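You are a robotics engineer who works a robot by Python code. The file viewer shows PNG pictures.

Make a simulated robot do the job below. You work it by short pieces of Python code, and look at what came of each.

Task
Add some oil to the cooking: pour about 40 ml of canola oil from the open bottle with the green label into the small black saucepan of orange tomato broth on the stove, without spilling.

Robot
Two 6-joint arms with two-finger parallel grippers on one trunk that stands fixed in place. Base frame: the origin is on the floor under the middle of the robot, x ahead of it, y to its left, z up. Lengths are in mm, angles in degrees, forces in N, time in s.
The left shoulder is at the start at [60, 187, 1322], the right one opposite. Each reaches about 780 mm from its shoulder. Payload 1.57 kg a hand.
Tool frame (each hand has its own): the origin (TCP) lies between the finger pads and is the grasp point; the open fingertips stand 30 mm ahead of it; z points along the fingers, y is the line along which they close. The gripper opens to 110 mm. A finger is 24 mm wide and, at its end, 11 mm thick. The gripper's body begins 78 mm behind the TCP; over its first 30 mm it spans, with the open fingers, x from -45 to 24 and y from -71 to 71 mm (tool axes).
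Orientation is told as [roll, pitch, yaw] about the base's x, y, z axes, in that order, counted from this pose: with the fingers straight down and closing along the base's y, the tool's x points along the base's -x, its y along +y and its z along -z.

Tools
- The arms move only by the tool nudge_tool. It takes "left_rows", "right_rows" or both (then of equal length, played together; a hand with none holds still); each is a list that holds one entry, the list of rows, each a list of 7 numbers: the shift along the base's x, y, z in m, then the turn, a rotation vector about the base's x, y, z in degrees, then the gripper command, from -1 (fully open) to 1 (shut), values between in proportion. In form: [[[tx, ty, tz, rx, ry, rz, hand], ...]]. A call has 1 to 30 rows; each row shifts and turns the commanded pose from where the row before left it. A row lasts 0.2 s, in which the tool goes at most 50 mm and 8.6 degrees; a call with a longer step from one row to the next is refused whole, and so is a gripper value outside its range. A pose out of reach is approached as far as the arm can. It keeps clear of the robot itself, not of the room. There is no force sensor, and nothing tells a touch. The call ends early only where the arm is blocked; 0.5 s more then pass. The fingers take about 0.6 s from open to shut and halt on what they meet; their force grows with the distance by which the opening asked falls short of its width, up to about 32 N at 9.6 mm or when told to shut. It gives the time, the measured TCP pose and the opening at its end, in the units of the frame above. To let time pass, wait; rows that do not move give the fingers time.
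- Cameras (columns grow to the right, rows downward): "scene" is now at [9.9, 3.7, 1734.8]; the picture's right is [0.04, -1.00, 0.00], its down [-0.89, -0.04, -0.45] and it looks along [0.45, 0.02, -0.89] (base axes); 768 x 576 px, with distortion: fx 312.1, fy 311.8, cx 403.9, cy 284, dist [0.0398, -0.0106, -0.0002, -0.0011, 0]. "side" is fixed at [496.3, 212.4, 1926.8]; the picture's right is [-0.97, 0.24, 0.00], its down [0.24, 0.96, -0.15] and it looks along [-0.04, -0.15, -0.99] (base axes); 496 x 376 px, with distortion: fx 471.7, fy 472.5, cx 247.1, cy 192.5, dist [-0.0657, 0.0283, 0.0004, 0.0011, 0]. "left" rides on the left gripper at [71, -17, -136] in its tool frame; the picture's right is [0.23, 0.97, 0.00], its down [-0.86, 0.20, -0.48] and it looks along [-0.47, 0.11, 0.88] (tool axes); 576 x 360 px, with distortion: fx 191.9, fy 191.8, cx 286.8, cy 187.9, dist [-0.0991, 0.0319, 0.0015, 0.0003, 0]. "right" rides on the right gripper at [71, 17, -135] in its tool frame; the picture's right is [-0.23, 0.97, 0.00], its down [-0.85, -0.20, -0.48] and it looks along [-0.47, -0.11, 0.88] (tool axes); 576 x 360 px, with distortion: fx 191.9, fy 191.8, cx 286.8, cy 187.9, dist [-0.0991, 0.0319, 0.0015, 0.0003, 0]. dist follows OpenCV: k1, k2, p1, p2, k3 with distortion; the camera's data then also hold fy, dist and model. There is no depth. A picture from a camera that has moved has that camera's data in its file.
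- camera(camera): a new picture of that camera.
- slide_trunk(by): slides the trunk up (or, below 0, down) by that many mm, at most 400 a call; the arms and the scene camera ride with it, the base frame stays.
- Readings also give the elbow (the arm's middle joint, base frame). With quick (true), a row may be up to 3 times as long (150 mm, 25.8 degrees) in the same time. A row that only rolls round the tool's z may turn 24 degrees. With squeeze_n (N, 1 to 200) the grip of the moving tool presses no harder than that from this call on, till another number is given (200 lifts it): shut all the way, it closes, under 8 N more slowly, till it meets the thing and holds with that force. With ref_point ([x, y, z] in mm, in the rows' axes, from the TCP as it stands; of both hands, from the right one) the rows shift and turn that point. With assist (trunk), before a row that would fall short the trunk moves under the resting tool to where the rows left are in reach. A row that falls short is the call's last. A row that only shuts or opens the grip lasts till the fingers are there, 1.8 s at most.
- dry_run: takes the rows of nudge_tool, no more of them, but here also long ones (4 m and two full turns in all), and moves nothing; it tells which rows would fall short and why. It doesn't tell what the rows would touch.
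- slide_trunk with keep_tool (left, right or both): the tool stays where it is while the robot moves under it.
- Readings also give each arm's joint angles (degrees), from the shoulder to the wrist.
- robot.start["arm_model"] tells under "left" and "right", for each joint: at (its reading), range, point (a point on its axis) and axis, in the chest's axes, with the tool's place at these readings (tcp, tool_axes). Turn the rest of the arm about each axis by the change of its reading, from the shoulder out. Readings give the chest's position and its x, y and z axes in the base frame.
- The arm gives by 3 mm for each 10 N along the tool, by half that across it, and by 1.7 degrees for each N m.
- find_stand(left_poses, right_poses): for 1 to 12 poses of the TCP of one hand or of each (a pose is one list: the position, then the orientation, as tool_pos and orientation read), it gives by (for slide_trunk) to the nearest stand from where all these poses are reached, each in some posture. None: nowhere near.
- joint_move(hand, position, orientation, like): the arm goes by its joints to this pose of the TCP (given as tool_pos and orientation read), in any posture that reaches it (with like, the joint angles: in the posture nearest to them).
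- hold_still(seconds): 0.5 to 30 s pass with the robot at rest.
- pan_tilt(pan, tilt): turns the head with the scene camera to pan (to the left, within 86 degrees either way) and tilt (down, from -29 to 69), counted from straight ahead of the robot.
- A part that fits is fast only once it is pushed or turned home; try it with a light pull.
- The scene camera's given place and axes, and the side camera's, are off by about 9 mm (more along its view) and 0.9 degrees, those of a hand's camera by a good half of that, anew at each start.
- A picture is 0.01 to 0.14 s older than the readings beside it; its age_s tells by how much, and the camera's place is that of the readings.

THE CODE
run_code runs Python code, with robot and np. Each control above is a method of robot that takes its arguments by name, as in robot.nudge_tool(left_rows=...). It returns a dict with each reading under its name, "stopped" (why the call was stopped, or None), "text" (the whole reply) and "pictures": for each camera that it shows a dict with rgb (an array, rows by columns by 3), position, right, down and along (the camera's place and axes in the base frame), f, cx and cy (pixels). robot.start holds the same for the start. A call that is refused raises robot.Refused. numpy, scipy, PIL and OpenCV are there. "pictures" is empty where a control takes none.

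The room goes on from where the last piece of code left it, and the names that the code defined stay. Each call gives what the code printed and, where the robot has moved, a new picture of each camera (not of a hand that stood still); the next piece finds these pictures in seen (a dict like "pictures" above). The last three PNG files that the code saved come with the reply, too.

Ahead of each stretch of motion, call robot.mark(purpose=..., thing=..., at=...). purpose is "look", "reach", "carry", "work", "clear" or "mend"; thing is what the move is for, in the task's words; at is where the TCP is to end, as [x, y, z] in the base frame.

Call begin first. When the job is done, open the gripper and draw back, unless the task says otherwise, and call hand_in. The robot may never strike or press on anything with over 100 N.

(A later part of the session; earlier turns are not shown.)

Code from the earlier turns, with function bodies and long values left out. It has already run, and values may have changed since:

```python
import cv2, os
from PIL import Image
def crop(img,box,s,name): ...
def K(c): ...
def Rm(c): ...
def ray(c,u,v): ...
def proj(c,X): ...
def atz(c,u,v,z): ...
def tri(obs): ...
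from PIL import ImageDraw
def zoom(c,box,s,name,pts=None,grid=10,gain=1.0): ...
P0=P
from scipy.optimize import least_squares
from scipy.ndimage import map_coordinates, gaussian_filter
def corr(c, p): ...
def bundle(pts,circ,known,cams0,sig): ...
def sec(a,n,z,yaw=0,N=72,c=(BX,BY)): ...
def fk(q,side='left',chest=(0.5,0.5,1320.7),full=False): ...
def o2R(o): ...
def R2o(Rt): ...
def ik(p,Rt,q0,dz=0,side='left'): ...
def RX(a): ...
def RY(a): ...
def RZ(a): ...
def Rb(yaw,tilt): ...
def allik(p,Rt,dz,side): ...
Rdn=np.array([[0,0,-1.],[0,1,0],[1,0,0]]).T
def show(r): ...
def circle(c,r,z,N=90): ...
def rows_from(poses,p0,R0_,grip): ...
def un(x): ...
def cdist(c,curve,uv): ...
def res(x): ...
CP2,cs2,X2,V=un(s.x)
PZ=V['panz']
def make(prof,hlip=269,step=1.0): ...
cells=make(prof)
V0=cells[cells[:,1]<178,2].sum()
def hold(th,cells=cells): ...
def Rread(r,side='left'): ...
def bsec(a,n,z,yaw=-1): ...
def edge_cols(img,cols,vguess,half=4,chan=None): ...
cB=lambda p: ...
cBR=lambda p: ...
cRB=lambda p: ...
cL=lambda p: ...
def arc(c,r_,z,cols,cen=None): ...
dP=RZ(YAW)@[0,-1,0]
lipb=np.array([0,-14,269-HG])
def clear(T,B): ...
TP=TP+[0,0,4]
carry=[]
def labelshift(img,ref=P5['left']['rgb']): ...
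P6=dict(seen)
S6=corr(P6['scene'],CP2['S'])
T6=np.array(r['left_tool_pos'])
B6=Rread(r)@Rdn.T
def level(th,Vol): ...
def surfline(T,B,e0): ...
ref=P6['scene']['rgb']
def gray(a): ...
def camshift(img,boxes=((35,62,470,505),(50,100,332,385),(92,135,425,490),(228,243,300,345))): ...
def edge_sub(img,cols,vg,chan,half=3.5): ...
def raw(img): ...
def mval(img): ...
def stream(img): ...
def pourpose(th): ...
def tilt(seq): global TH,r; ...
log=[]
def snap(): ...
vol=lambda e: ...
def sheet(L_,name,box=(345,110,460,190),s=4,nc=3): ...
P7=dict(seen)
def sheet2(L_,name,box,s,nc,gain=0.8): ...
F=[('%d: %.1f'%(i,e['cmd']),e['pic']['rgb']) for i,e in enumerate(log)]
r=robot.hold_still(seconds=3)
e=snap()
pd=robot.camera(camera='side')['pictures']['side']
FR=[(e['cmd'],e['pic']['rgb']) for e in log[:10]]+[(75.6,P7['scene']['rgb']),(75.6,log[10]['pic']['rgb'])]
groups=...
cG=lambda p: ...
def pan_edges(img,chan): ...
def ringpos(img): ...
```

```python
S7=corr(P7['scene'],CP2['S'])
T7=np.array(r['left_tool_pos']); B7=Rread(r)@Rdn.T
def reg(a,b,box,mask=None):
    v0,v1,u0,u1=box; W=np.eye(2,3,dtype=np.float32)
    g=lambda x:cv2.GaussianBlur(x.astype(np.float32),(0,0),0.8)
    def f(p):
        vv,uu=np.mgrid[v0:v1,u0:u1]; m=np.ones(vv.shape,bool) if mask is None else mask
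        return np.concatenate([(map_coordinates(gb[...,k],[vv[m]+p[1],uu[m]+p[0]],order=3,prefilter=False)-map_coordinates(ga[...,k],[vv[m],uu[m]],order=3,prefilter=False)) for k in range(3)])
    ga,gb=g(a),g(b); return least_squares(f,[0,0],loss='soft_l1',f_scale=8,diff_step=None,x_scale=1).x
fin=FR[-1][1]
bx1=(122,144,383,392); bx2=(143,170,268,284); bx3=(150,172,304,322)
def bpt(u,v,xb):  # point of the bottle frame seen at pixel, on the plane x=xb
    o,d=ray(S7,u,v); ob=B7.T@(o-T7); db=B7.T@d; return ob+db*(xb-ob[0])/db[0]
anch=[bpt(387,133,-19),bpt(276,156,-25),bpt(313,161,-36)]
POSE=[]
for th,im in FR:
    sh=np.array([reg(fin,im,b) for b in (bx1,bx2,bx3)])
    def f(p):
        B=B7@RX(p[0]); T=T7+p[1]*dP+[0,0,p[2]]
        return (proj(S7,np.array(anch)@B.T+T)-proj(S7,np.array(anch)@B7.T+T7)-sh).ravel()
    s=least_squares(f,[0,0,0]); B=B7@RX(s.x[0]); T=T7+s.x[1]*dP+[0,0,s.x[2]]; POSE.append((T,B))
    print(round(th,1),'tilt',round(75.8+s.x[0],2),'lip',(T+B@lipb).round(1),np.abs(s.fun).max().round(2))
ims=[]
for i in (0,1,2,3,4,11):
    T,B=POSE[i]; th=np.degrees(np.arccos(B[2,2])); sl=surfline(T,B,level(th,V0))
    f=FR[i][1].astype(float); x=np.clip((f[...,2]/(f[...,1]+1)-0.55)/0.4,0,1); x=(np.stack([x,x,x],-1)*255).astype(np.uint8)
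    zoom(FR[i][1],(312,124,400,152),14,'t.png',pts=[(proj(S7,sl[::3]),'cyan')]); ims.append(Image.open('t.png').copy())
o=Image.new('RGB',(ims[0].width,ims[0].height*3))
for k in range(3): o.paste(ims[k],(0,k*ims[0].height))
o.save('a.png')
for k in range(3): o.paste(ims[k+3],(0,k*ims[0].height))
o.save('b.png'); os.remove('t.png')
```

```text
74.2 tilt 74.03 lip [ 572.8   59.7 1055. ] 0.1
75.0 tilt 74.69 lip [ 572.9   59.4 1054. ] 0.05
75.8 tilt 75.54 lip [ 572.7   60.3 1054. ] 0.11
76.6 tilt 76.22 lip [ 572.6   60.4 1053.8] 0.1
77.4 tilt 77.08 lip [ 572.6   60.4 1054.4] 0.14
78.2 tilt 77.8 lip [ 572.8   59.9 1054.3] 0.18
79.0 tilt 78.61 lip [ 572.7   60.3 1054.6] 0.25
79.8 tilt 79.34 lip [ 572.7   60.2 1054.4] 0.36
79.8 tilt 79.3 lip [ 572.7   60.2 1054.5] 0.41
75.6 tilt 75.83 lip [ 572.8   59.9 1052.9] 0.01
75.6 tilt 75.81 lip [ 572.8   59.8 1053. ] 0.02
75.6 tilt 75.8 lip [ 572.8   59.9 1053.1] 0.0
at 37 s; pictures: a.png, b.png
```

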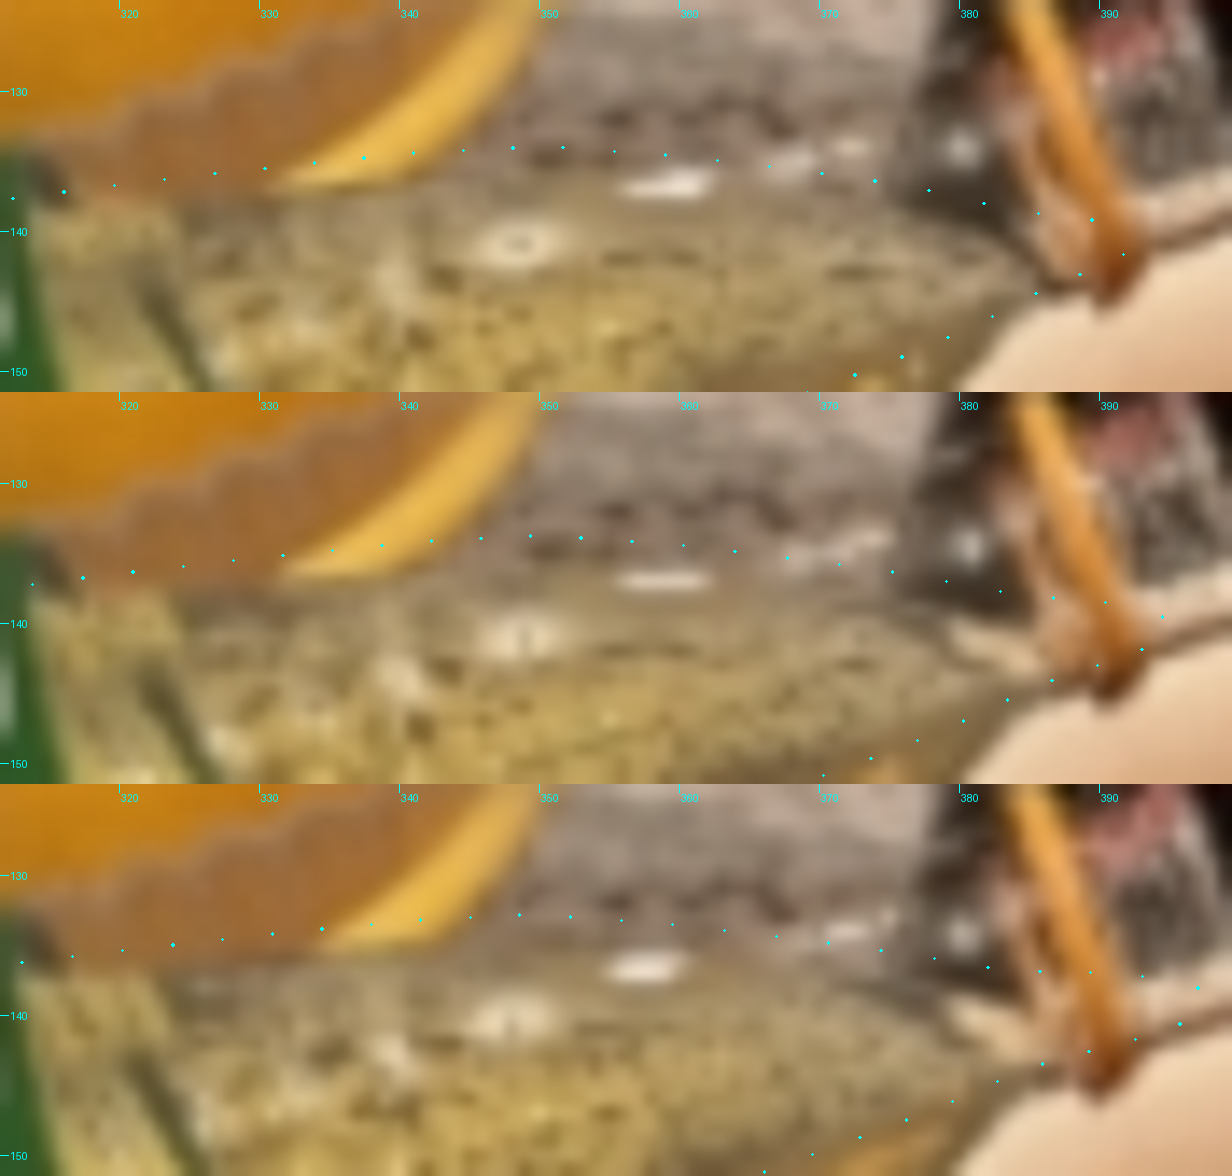

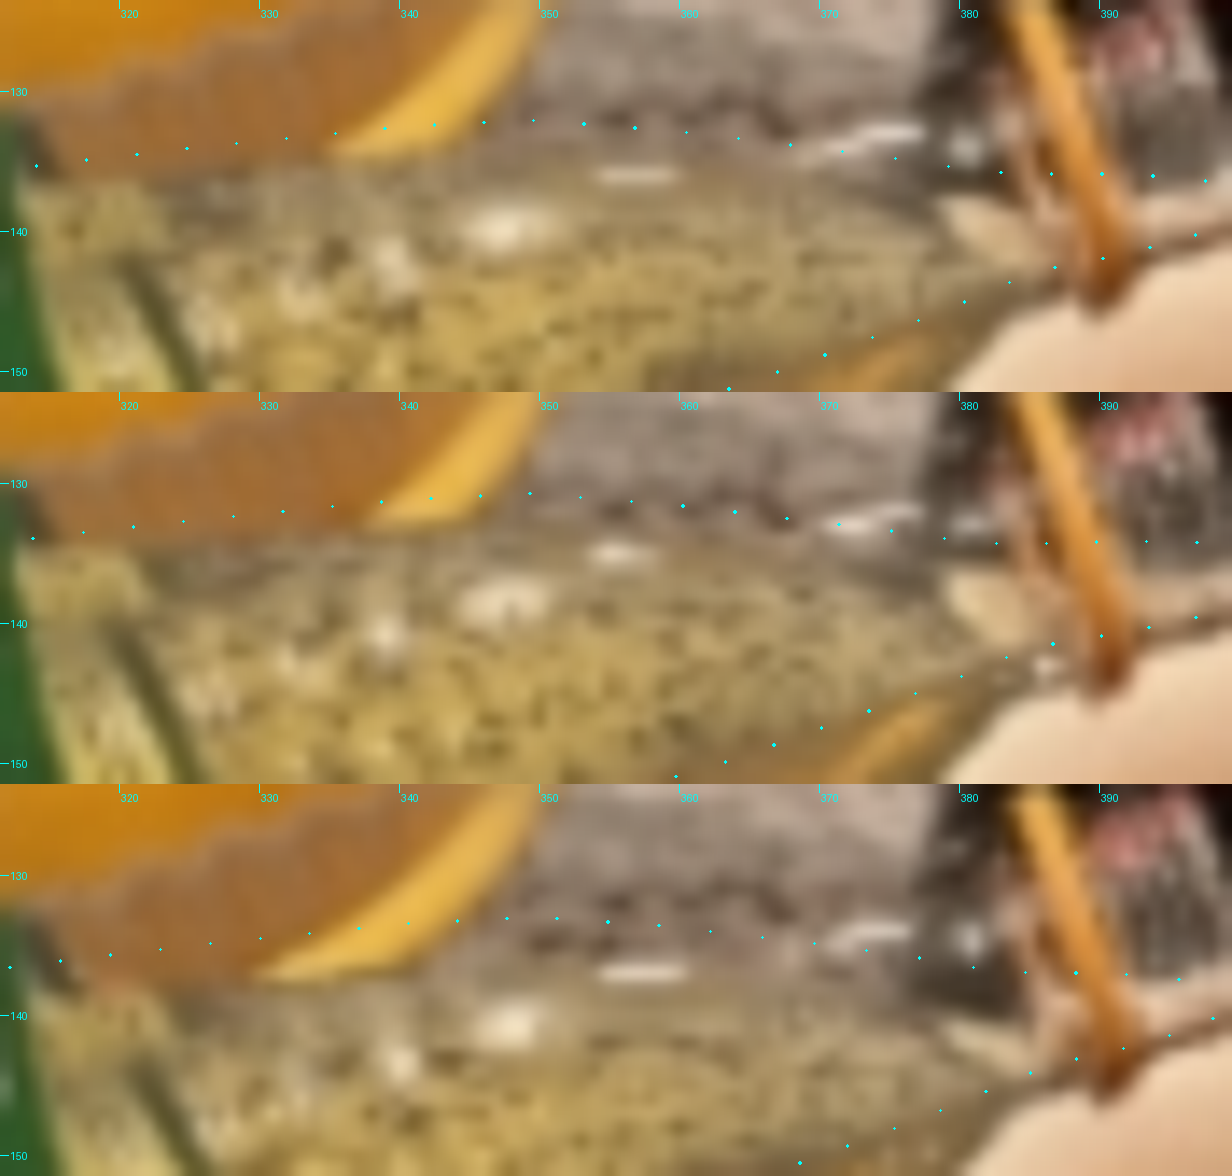

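```python
def faredge(T,B,Vol,us):
    th=np.degrees(np.arccos(B[2,2])); t=np.radians(th)
    e=cells[:,0]*np.sin(t)+cells[:,1]*np.cos(t)
    from scipy.optimize import brentq
    e0=brentq(lambda x:(np.clip(.5-(e-x)/1.5,0,1)*cells[:,2]).sum()-Vol,0,200)
    p=proj(S7,surfline(T,B,e0)[0::2]); return np.interp(us,p[:,0],p[:,1])
def meas_edge(img,us,vg):
    f=img.astype(float); ch=(f[...,0]-f[...,1])/(f[...,0]+f[...,1]+1)   # orange above, olive below
    o=[]
    for u,v in zip(us,vg):
        off=np.arange(-3.5,3.51,.25)
        for it in range(3):
            sg=map_coordinates(ch,[v+off,u+0*off],order=1); a=sg[:5].mean(); b=sg[-5:].mean()
            v=v+np.clip(-2.5+np.trapezoid((sg[4:-4]-b)/(a-b),dx=.25),-1,1)
        o.append(v)
    return np.array(o)
us=np.arange(318,333)
res_=[]
for (th,im),(T,B) in zip(FR,POSE):
    m0=faredge(T,B,V0,us); m1=faredge(T,B,V0-30,us); me=meas_edge(im,us,m0+2.5)
    f=im.astype(float)
    # neck: top edge of the bright spot against the dark stove
    lum=cL(f[130:146,380:383].reshape(-1,3)).reshape(16,3).mean(1); k=4+np.argmin(lum[4:10]); k2=k+np.argmax(lum[k:k+6]); mid=(lum[k]+lum[k2])/2
    vn=130+np.interp(mid,lum[k:k2+1],np.arange(k,k2+1))
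    n0=faredge(T,B,V0,[381])[0]; n1=faredge(T,B,V0-30,[381])[0]
    res_.append(((me-m0).mean(),(m1-m0).mean()/30,vn-n0,(n1-n0)/30))
    print(round(th,1),np.round(res_[-1],3),(me-m0).std().round(2))
res_=np.array(res_)
print('body ml',((res_[:,0]-res_[:5,0].mean())/res_[:,1]).round(1))
print('neck ml',((res_[:,2]-res_[1:4,2].mean())/res_[:,3]).round(1))
```

```text
74.2 [1.69 0.05 2.69 0.06] 0.3
75.0 [1.85 0.04 2.36 0.06] 0.49
75.8 [1.66 0.04 2.24 0.06] 0.2
76.6 [1.71 0.04 1.92 0.05] 0.11
77.4 [1.49 0.04 1.97 0.05] 0.21
78.2 [1.77 0.04 2.28 0.05] 0.38
79.0 [1.5  0.04 7.   0.04] 0.33
79.8 [2.64 0.04 7.89 0.04] 0.31
79.8 [2.65 0.04 7.86 0.04] 0.25
75.6 [2.68 0.04 3.83 0.05] 0.35
75.6 [2.98 0.04 3.77 0.05] 0.4
75.6 [3.02 0.04 3.78 0.05] 0.49
body ml [ 0.3  3.7 -0.5  0.7 -4.7  2.2 -4.6 25.7 25.8 23.4 30.4 31.2]
neck ml [  8.5   3.3   1.2  -4.8  -4.1   2.2 110.9 140.1 138.9  31.5  30.3  30.5]
at 37 s; pictures: none, as the robot has not moved
```

```python
def tiltread(r): return float(np.degrees(np.arccos((Rread(r)@Rdn.T)[2,2])))
robot.mark(purpose='work',thing='pour canola oil into the small saucepan',at=pourpose(79.8)[0].round().tolist())
ra=tilt([77.0,78.4,79.3,79.8])
tha=tiltread(ra)
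E0=29.5+35*float(np.clip(tha-79.5,-0.3,0.6))
tneed=((E0-9.8)**-.5-E0**-.5)/0.021
N=int(np.clip(round((tneed-0.9)/0.2),1,10))
rb=tilt([79.8]*N+[77.8,76.3,75.6])
print(tha,E0,tneed,N,ra['time_s'],rb['time_s']); show(rb)
r=robot.hold_still(seconds=1.0)
e=snap(); img2=e['pic']['rgb']
def measure(im):
    o={}
    for chan,nm in ((cB,'B'),(cG,'chroma')):
        base=(pan_edges(FR[4][1],chan)[0]+pan_edges(FR[5][1],chan)[0])/2
        o['pan px '+nm]=(base-pan_edges(im,chan)[0]).mean()
    sh=np.array([reg(fin,im,b) for b in (bx1,bx2,bx3)])
    def f(p):
        B=B7@RX(p[0]); T=T7+p[1]*dP+[0,0,p[2]]
        return (proj(S7,np.array(anch)@B.T+T)-proj(S7,np.array(anch)@B7.T+T7)-sh).ravel()
    s=least_squares(f,[0,0,0]); B=B7@RX(s.x[0]); T=T7+s.x[1]*dP+[0,0,s.x[2]]; o['tilt']=75.8+s.x[0]
    m0=faredge(T,B,V0,us); m1=faredge(T,B,V0-35,us); me=meas_edge(im,us,m0+3)
    o['body ml']=((me-m0).mean()-res_[:5,0].mean())/((m1-m0).mean()/35)
    o['spot']=cL(im[135:143,378:384].reshape(-1,3).astype(float)).mean()
    return {k:round(float(v),2) for k,v in o.items()}
print('before',measure(fin)); print('after',measure(img2))
sheet2([F[0],F[1],('30 ml',fin),('now',img2)],'a.png',(312,118,458,185),5,2,gain=0.9)
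```

```text
79.50000000000001 29.500000000000497 1.9613348071428813 5 38.5 40.9
stopped None; time_s 40.9; left_tool_pos [522.0, 219.1, 1024.7]; left_orientation [90.1, -14.5, -72.4]; left_gripper_width 76.9; left_joint angles [-10.8, -1.3, 0.0, 134.4, 38.4, -50.3, -102.4]; right_tool_pos [395.3, -93.9, 1014.4]; chest position [1.6, 0.3, 885.9]; 
before {'pan px B': 0.87, 'pan px chroma': 0.89, 'tilt': 75.8, 'body ml': 31.47, 'spot': 99.47}
after {'pan px B': 1.05, 'pan px chroma': 1.09, 'tilt': 75.49, 'body ml': 25.37, 'spot': 92.31}
at 42 s; pictures: scene, side, a.png
```

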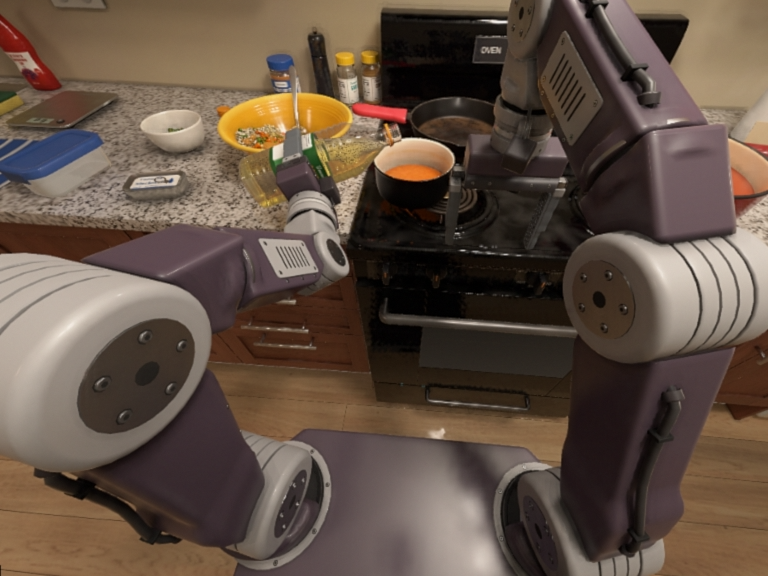

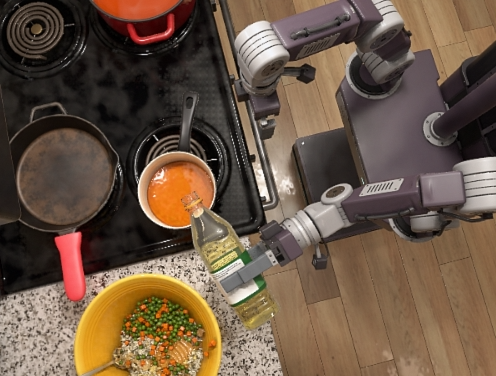

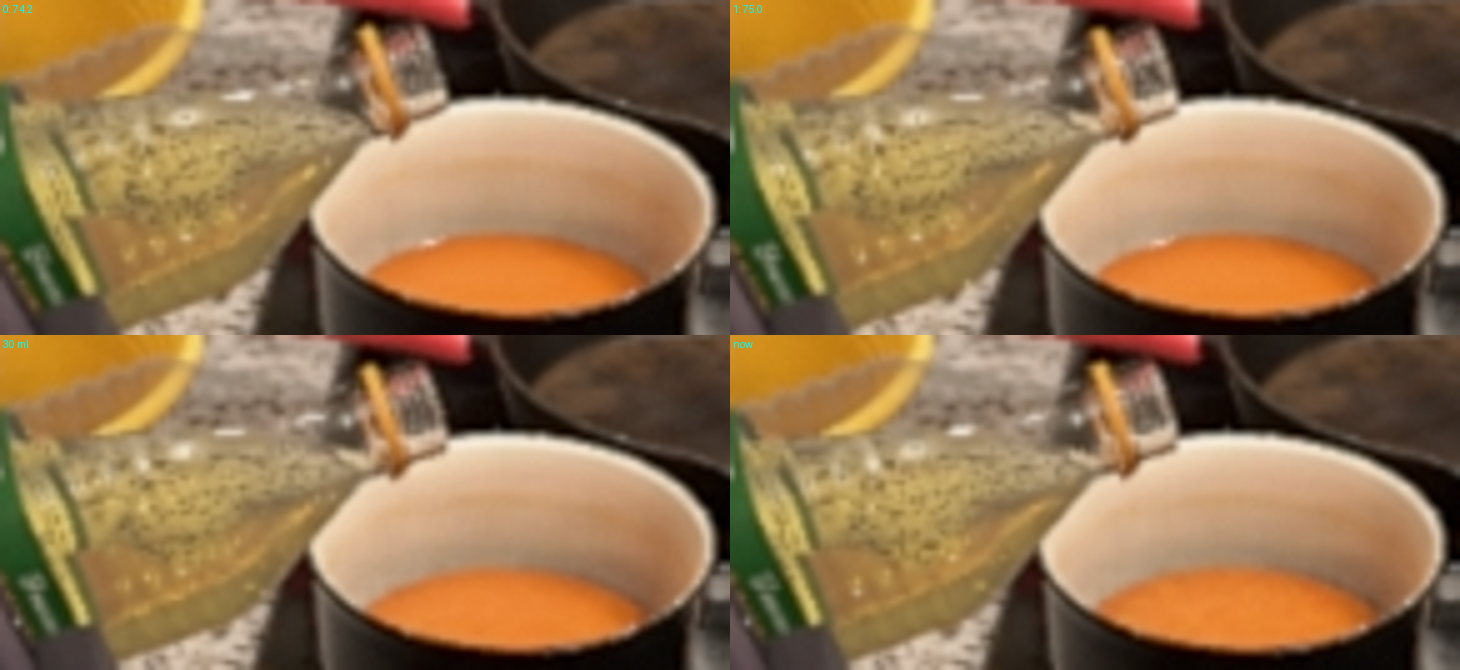

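```python
def neckml(im):
    sh=np.array([reg(fin,im,b) for b in (bx1,bx2,bx3)])
    def f(p):
        B=B7@RX(p[0]); T=T7+p[1]*dP+[0,0,p[2]]
        return (proj(S7,np.array(anch)@B.T+T)-proj(S7,np.array(anch)@B7.T+T7)-sh).ravel()
    s=least_squares(f,[0,0,0]); B=B7@RX(s.x[0]); T=T7+s.x[1]*dP+[0,0,s.x[2]]
    f_=im.astype(float); lum=cL(f_[130:146,380:383].reshape(-1,3)).reshape(16,3).mean(1); k=4+np.argmin(lum[4:10]); k2=k+np.argmax(lum[k:k+6]); mid=(lum[k]+lum[k2])/2
    vn=130+np.interp(mid,lum[k:k2+1],np.arange(k,k2+1))
    n0=faredge(T,B,V0,[381])[0]; n1=faredge(T,B,V0-35,[381])[0]
    # second body edge: against the bowl's bright rim
    m0=faredge(T,B,V0,np.arange(333,340)); m1=faredge(T,B,V0-35,np.arange(333,340))
    return round((vn-n0-res_[1:4,2].mean())/((n1-n0)/35),1)
IM2=[img2,seen['scene']['rgb']]
for i in range(3):
    r=robot.hold_still(seconds=0.6); IM2.append(snap()['pic']['rgb'])
for im in IM2: print(measure(im),'neck',neckml(im))
for th,im in FR[9:]: print('earlier',measure(im),'neck',neckml(im))
sheet2([F[0],F[1],('30 ml',fin),('now',IM2[-1])],'a.png',(312,122,402,152),14,1,gain=0.9)
```

```text
{'pan px B': 1.05, 'pan px chroma': 1.09, 'tilt': 75.49, 'body ml': 25.37, 'spot': 92.31} neck 32.2
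{'pan px B': 1.05, 'pan px chroma': 1.08, 'tilt': 75.49, 'body ml': 26.18, 'spot': 92.28} neck 32.1
{'pan px B': 1.05, 'pan px chroma': 1.08, 'tilt': 75.51, 'body ml': 26.56, 'spot': 92.69} neck 32.3
{'pan px B': 1.05, 'pan px chroma': 1.09, 'tilt': 75.48, 'body ml': 27.1, 'spot': 92.22} neck 32.5
{'pan px B': 1.05, 'pan px chroma': 1.09, 'tilt': 75.48, 'body ml': 25.96, 'spot': 92.19} neck 32.6
earlier {'pan px B': 0.95, 'pan px chroma': 0.98, 'tilt': 75.83, 'body ml': 23.48, 'spot': 93.83} neck 31.4
earlier {'pan px B': 0.91, 'pan px chroma': 0.91, 'tilt': 75.81, 'body ml': 30.54, 'spot': 100.17} neck 30.2
earlier {'pan px B': 0.87, 'pan px chroma': 0.89, 'tilt': 75.8, 'body ml': 31.47, 'spot': 99.47} neck 30.4
at 44 s; pictures: scene, side, a.png
```

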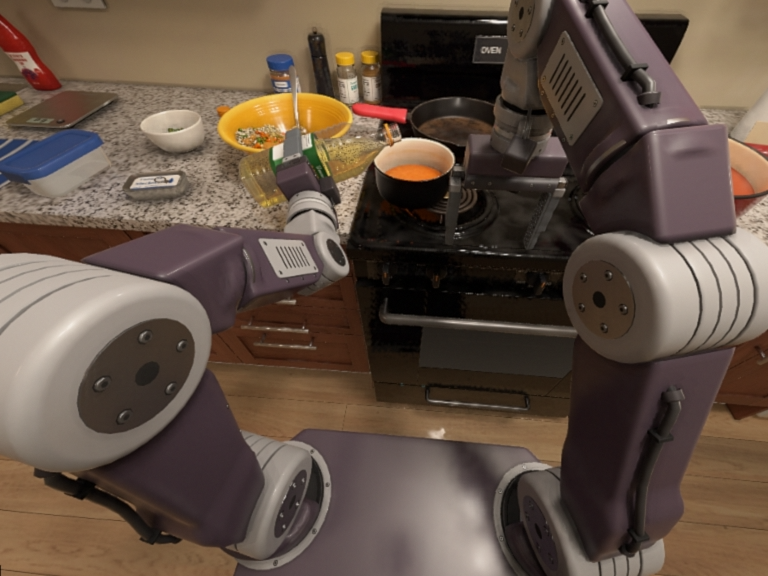

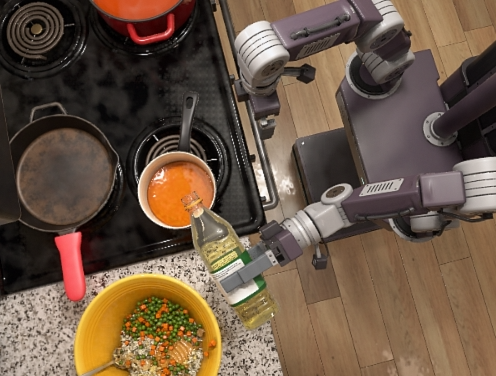

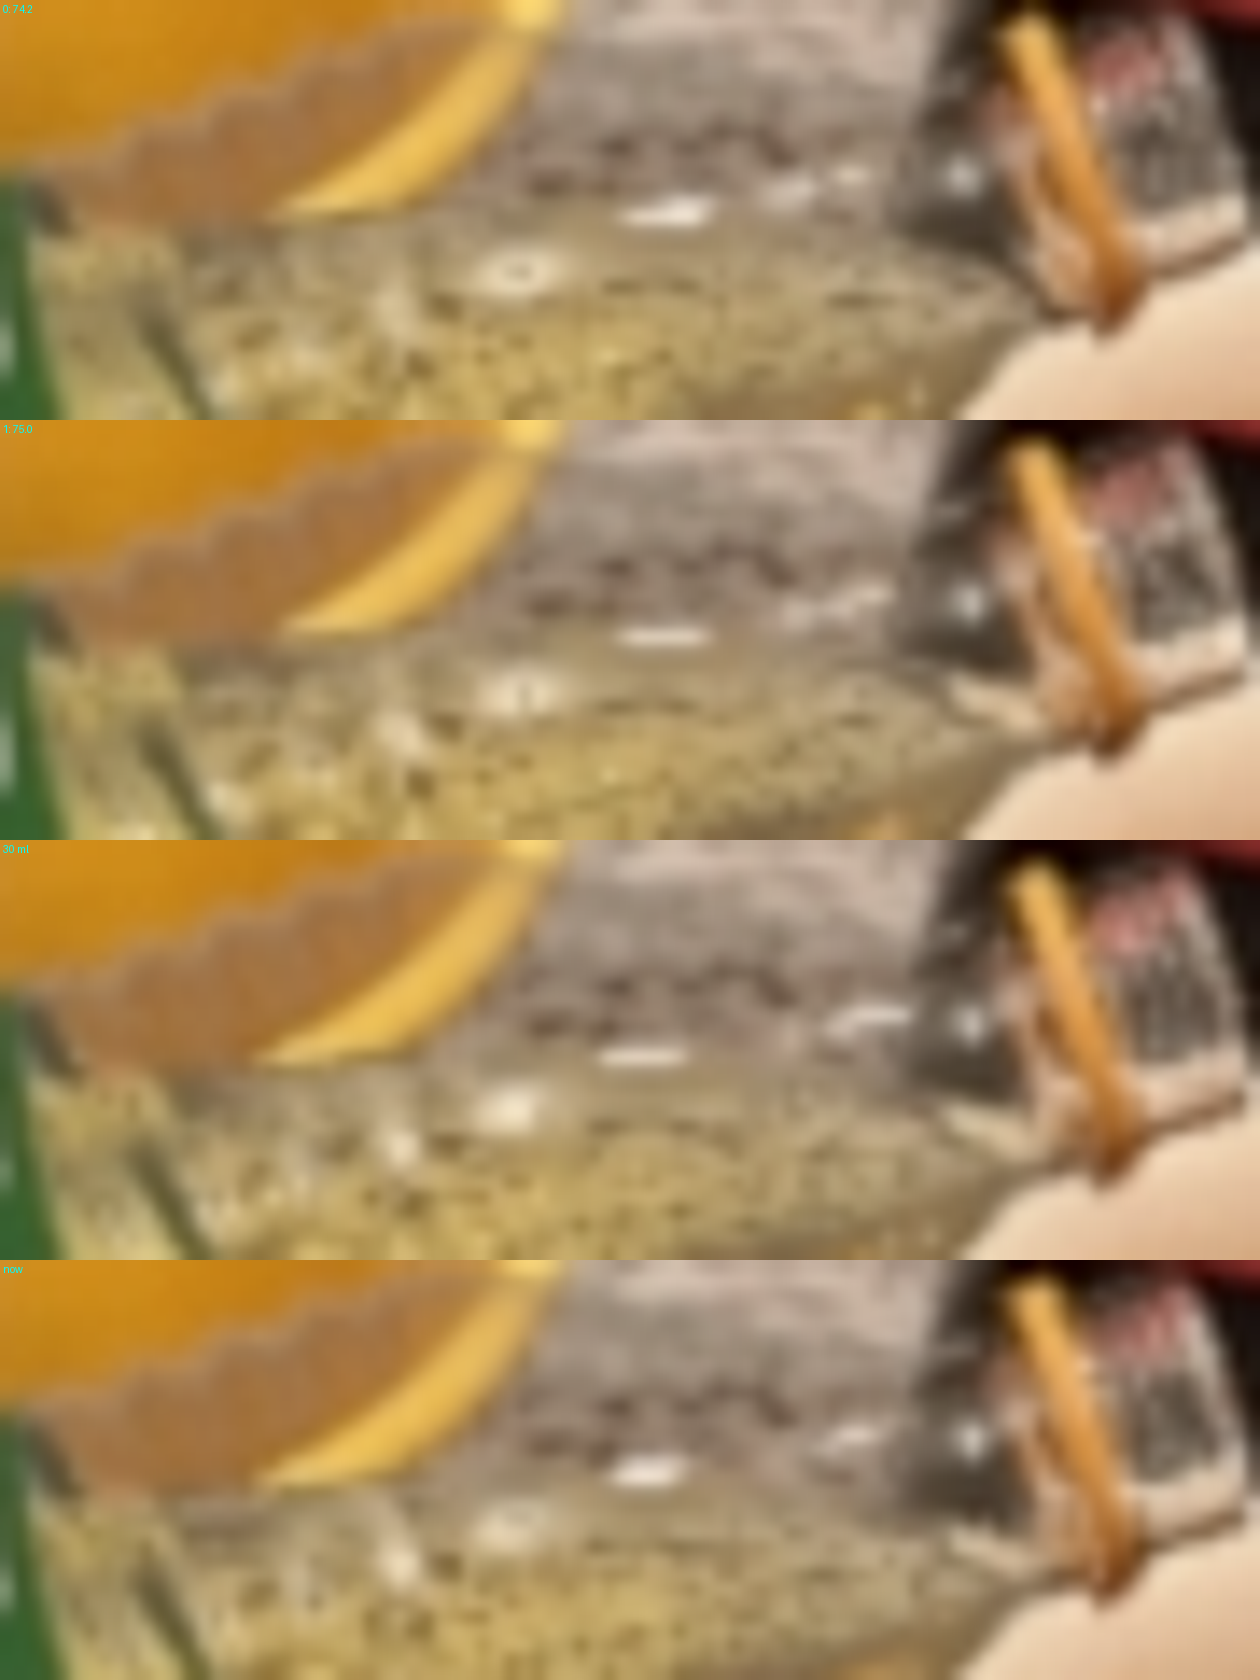

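```python
print(pourpose(65)[0],carry[-1][0])
robot.mark(purpose='work',thing='stop the pour and check the amount of oil',at=TP.round().tolist())
r=tilt([74.5,72.5,70,67.7,66,65]); show(r)
r=robot.hold_still(seconds=1.0)
e=snap(); img3=e['pic']['rgb']
def panpx(im):
    return [round(float(((pan_edges(FR[4][1],ch)[0]+pan_edges(FR[5][1],ch)[0])/2-pan_edges(im,ch)[0]).mean()),3) for ch in (cB,cG)]
print(panpx(ref),panpx(img3))
sheet2([('before',ref),('after',img3)],'a.png',(300,100,460,185),8,1,gain=0.9)
```

```text
[ 522.79  219.55 1025.7 ] [ 522.79  219.55 1025.7 ]
stopped None; time_s 45.7; left_tool_pos [521.0, 220.1, 1026.2]; left_orientation [90.5, -24.9, -72.3]; left_gripper_width 76.9; left_joint angles [-10.4, -1.4, 0.0, 134.5, 37.9, -50.4, -91.8]; right_tool_pos [395.4, -93.8, 1014.3]; chest position [1.7, 0.3, 885.9]; 
[0.716, 0.791] [1.058, 1.076]
at 47 s; pictures: scene, left, side, a.png
```

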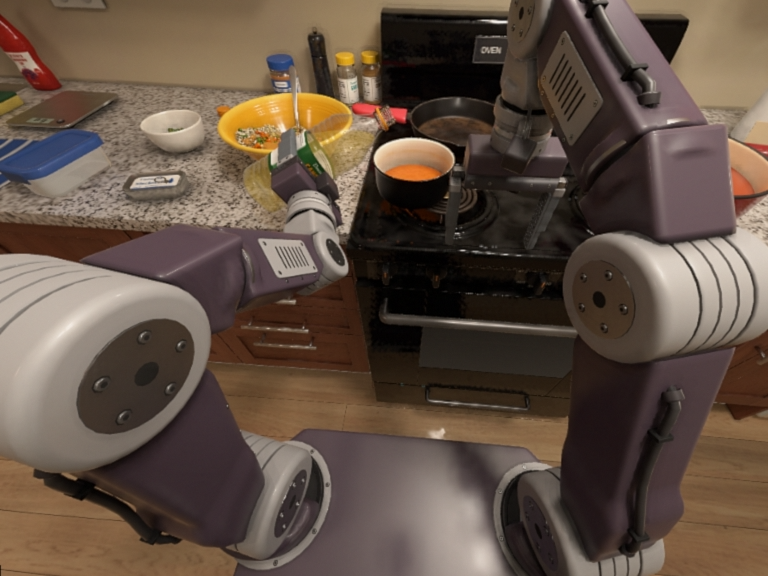

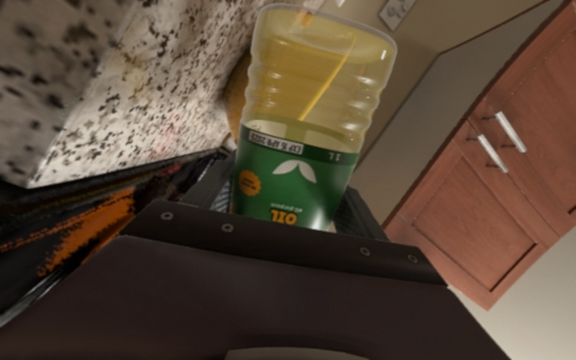

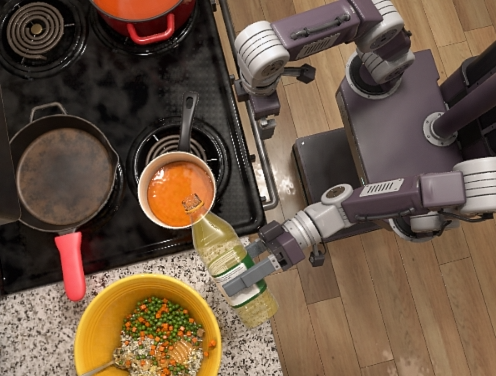

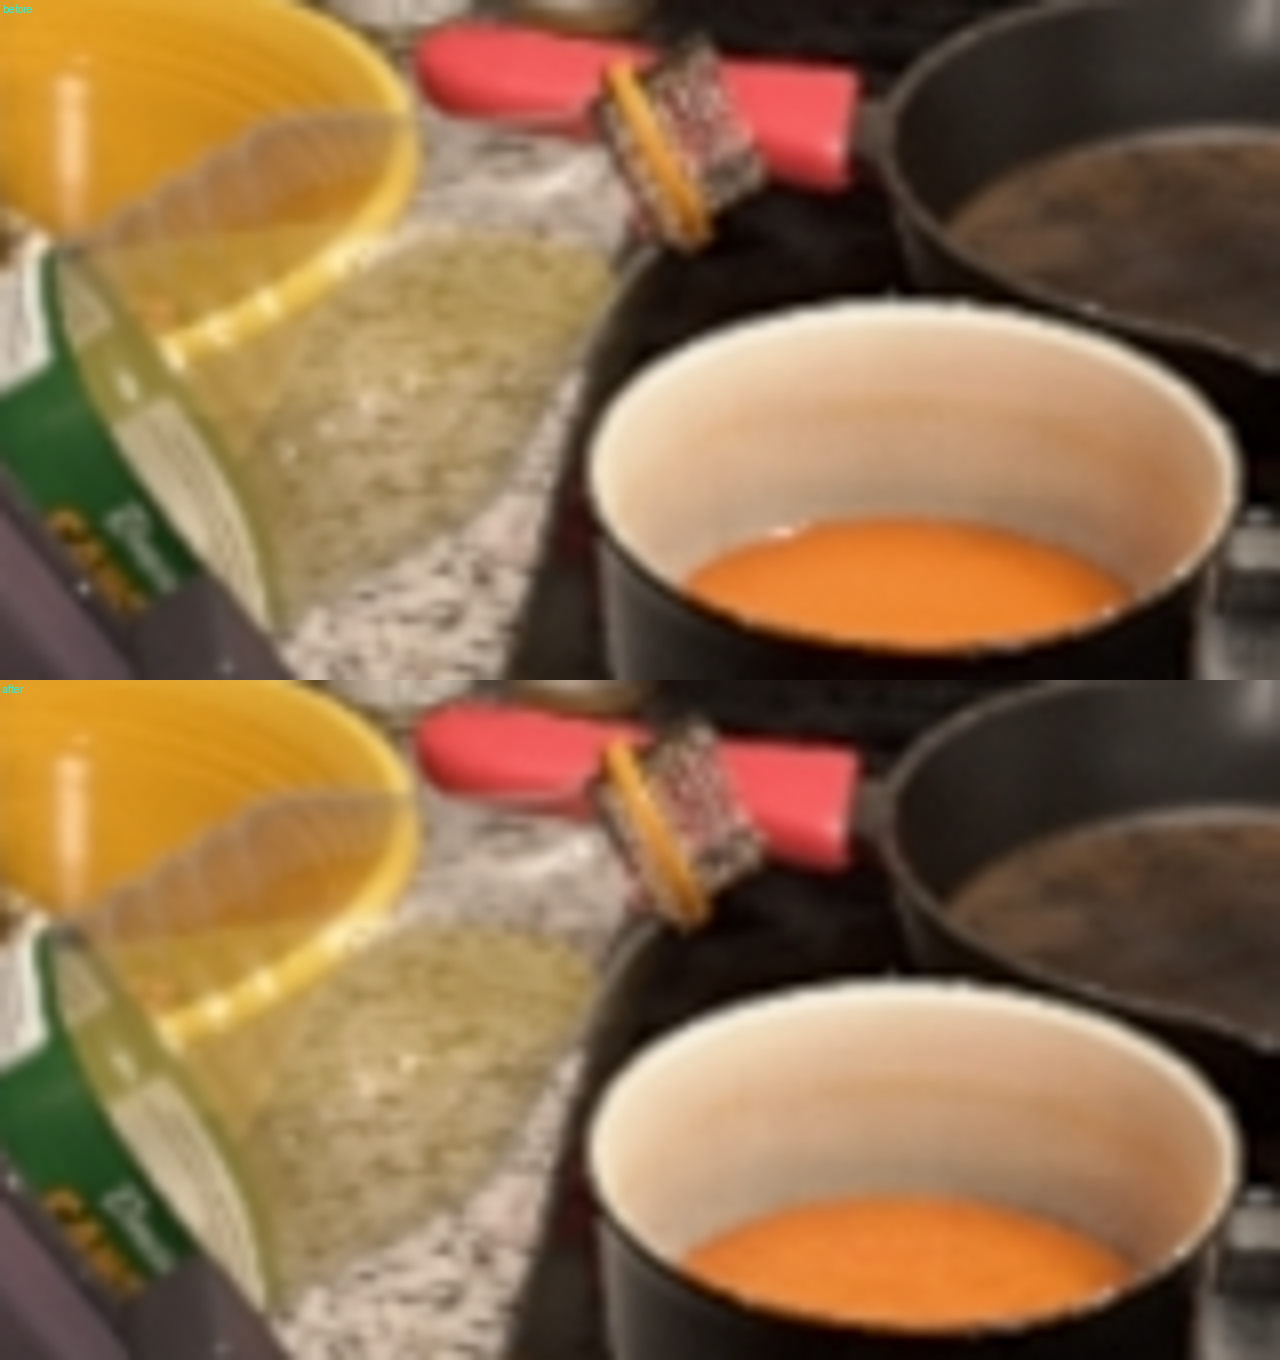

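```python
P8=dict(seen); r8=r
sheet2([('before',P6['left']['rgb']),('75.6',P7['left']['rgb']),('after',P8['left']['rgb'])],'a.png',(40,0,280,150),4,1,gain=1.0)
sheet2([('start',P0['side']['rgb']),('before',P6['side']['rgb']),('after',P8['side']['rgb'])],'b.png',(175,200,290,340),5,3,gain=1.0)
sheet2([('before',P6['scene']['rgb']),('after',P8['scene']['rgb'])],'c.png',(230,150,390,250),7,1,gain=1.0)
L8=corr(P8['left'],CP2['L']); print(atz(L8,150,55,912))
```

```text
[499.14 235.18 912.  ]
at 47 s; pictures: a.png, b.png, c.png
```

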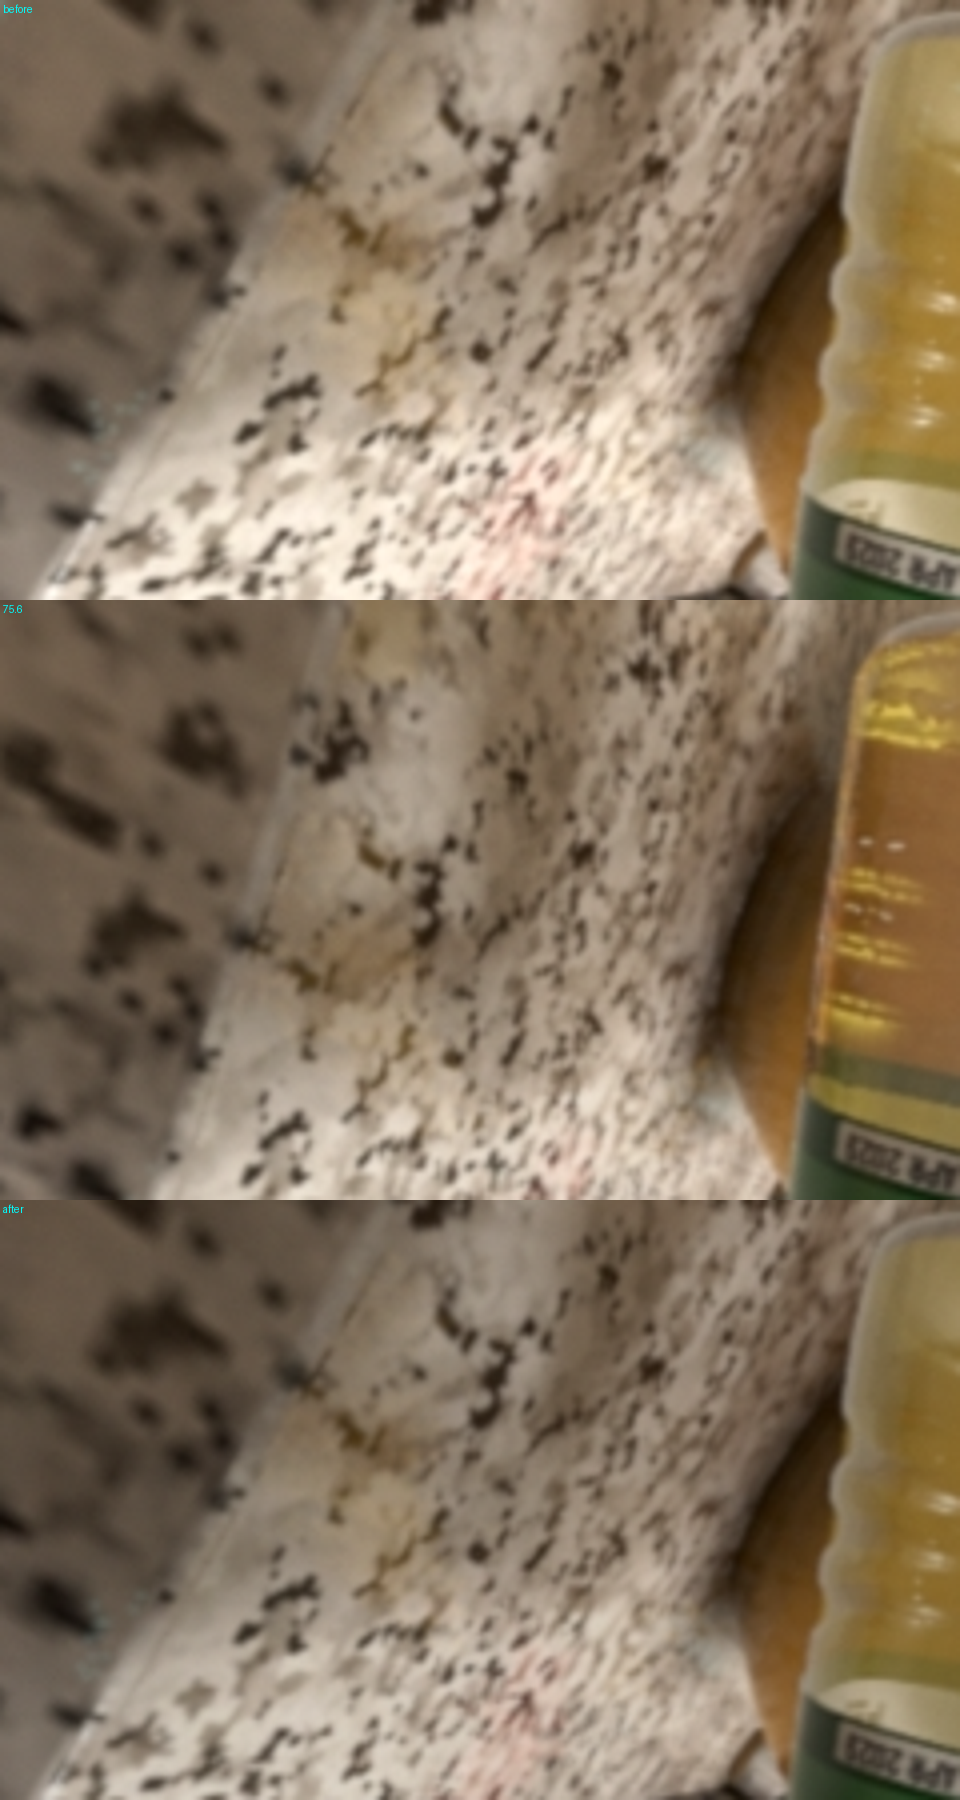

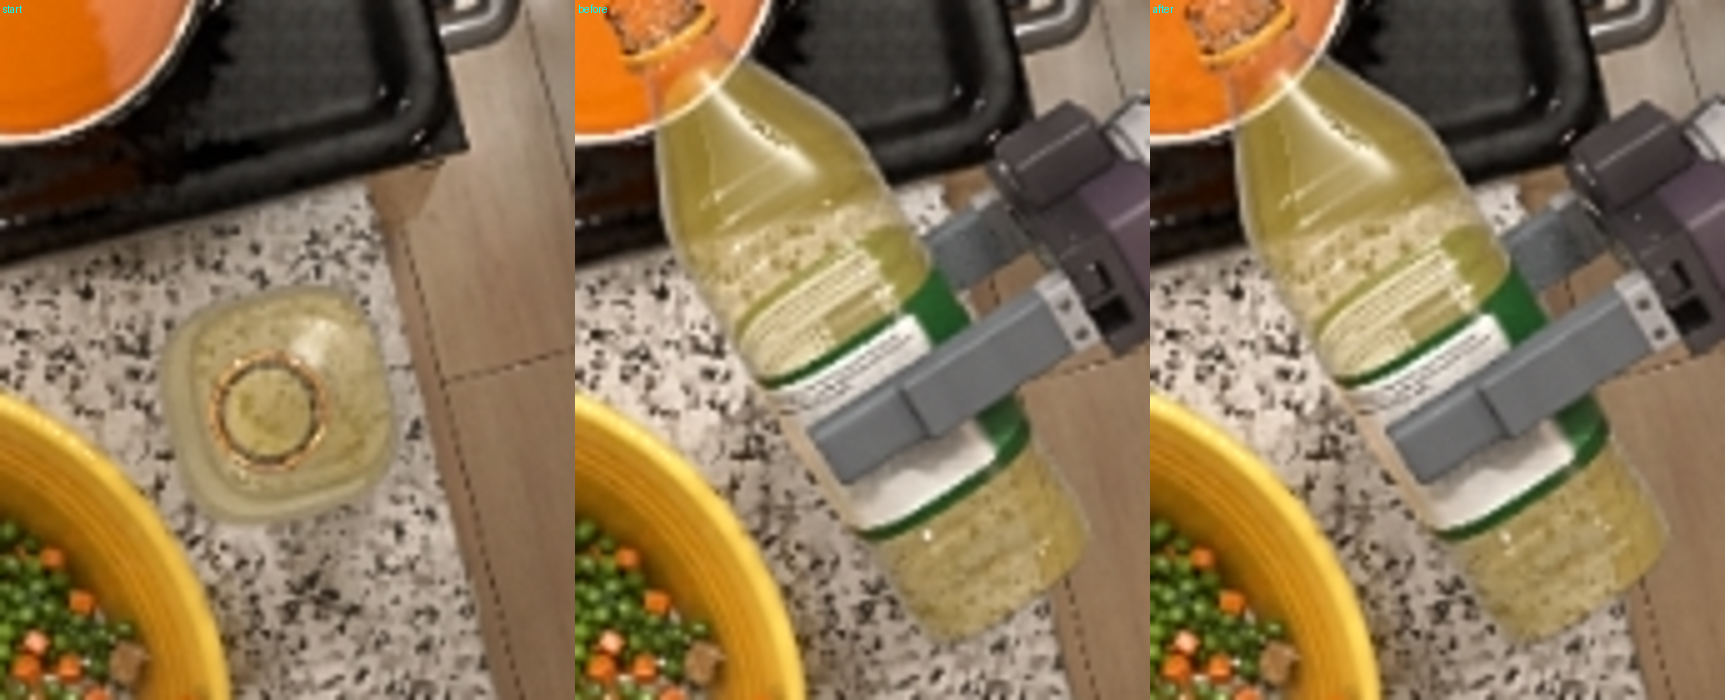

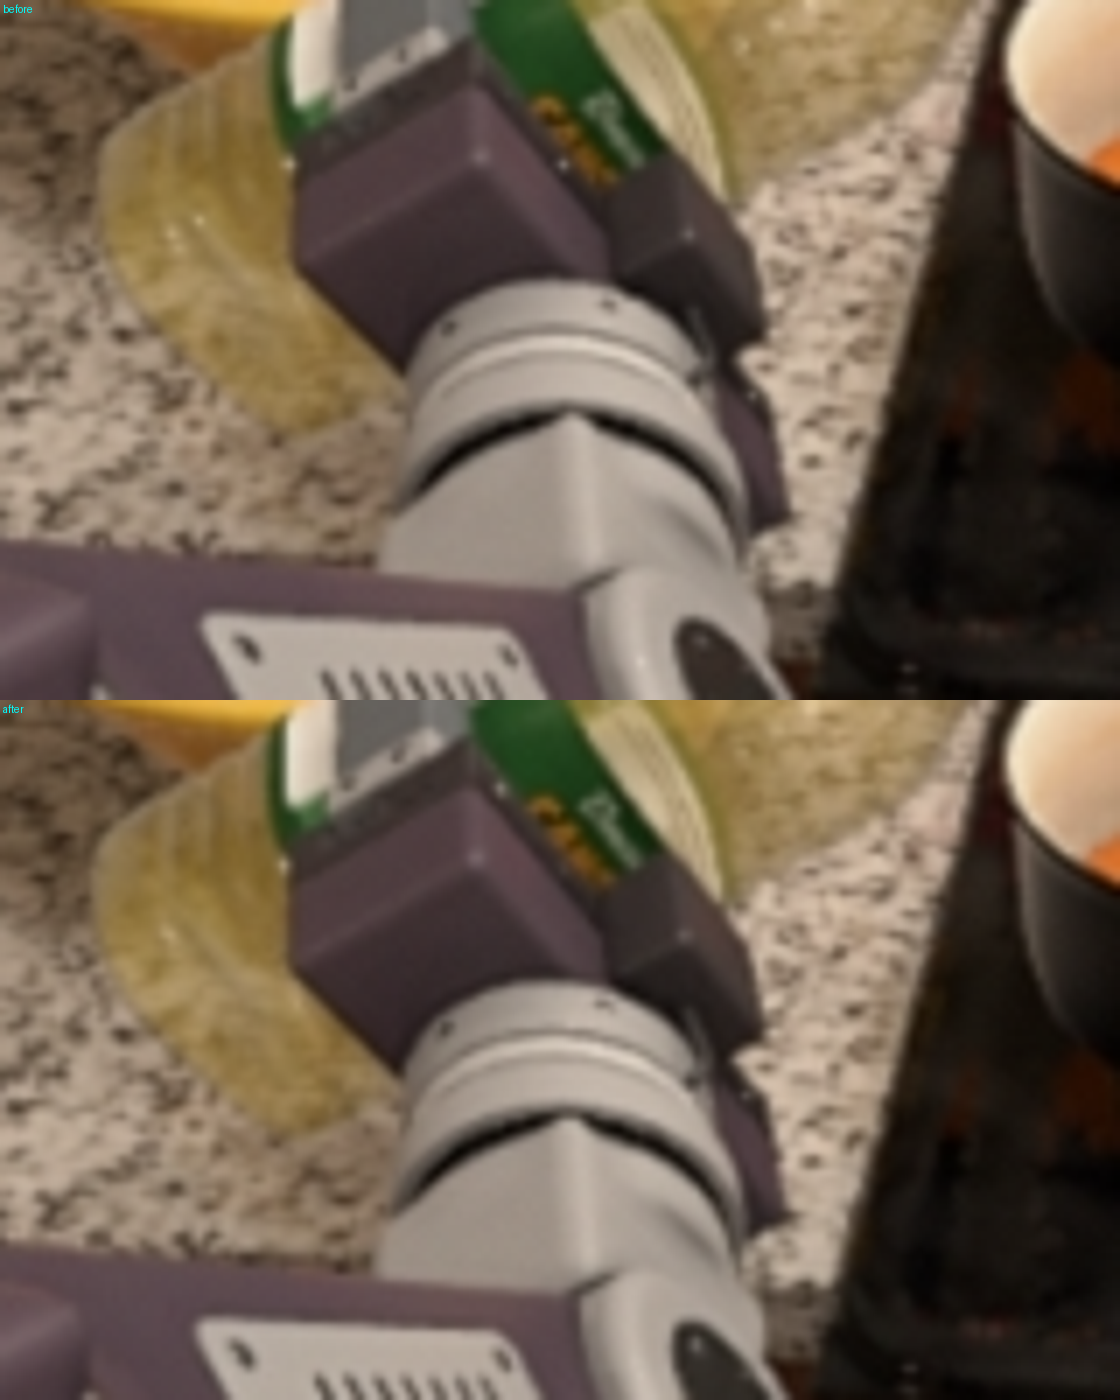

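```python
def pose65(im):
    boxes=[(108,130,377,388),(132,150,298,309),(160,176,303,320),(145,165,270,283)]
    def bp(u,v,xb):
        o,d=ray(S6,u,v); ob=B6.T@(o-T6); db=B6.T@d; return ob+db*(xb-ob[0])/db[0]
    an=np.array([bp(382,119,-19),bp(303,141,-15),bp(311,168,-38),bp(276,155,-25)])
    sh=np.array([reg(ref,im,b) for b in boxes])
    def f(p):
        B=B6@RX(p[0]); T=T6+p[1]*dP+[0,0,p[2]]
        return (proj(S6,an@B.T+T)-proj(S6,an@B6.T+T6)-sh).ravel()
    s=least_squares(f,[0,0,0]); print('  shifts',sh.round(2).tolist(),s.x.round(2))
    return T6+s.x[1]*dP+[0,0,s.x[2]],B6@RX(s.x[0])
def edge_mean(img,us_,vg,chan,half=2.5):
    f=img.astype(float); ch=chan(f); off=np.arange(-half-1,half+1.01,.25); vg=np.array(vg,float)
    for it in range(6):
        sg=map_coordinates(ch,[vg[:,None]+off[None],np.repeat(us_[:,None],len(off),1)],order=1).mean(0)
        a=sg[:5].mean(); b=sg[-5:].mean(); vg=vg+np.clip(-half+np.trapezoid((sg[4:-4]-b)/(a-b),dx=.25),-1,1)
    return vg.mean()
cGR=lambda f:f[...,1]/(f[...,0]+1); cBG=lambda f:f[...,2]/(f[...,1]+1)
segs=[(np.arange(320,328),cGR),(np.arange(328,337),cGR),(np.arange(350,358),cBG),(np.arange(358,366),cBG),(np.arange(366,373),cBG)]
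def vol65(im):
    T,B=pose65(im); o=[]
    for u_,ch in segs:
        g0=faredge(T6,B6,V0,u_); b0=edge_mean(ref,u_,g0+1,ch)-g0.mean()
        Vs=np.array([0,20,40,60]); gs=[faredge(T,B,V0-v,u_) for v in Vs]
        me=edge_mean(im,u_,gs[2]+b0,ch)-b0
        o.append(np.interp(me,[g.mean() for g in gs],Vs)); 
        print('  seg',u_[0],'base off',round(b0,2),'px',round(me-gs[0].mean(),2),'px/40',round((gs[2]-gs[0]).mean(),2))
    return np.round(o,1)
for im in (img3,P8['scene']['rgb']): print(vol65(im))
for nm,im in (('b',ref),('a',img3)):
    f=im.astype(float); print(nm,(cGR(f)[122:138,326:334].mean(1)*100).round().astype(int),(cBG(f)[122:138,354:364].mean(1)*100).round().astype(int))
```

```text
shifts [[-0.33, -0.11], [-0.48, -0.08], [-0.4, 0.15], [-0.55, 0.05]] [-0.05 -0.65  0.05]
  seg 320 base off 0.47 px 2.75 px/40 2.48
  seg 328 base off 0.8 px 2.12 px/40 2.56
  seg 350 base off 2.86 px 0.51 px/40 2.41
  seg 358 base off 0.73 px 1.56 px/40 2.57
  seg 366 base off 0.32 px 1.85 px/40 3.15
[44.6 33.   8.3 24.1 23.6]
  shifts [[-0.33, -0.09], [-0.49, -0.09], [-0.41, 0.14], [-0.54, 0.05]] [-0.03 -0.66  0.06]
  seg 320 base off 0.47 px 2.59 px/40 2.48
  seg 328 base off 0.8 px 2.03 px/40 2.56
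  seg 350 base off 2.86 px 0.42 px/40 2.41
  seg 358 base off 0.73 px 1.59 px/40 2.57
  seg 366 base off 0.32 px 1.93 px/40 3.15
[41.9 31.6  6.9 24.6 24.7]
b [68 68 67 67 67 67 68 71 73 73 73 74 75 75 77 79] [87 88 88 87 87 84 79 74 67 63 60 61 60 58 56 57]
a [68 68 67 67 66 65 64 64 67 71 73 74 75 76 77 79] [87 88 88 87 87 87 86 83 76 69 63 62 60 58 56 57]
at 47 s; pictures: none, as the robot has not moved
```

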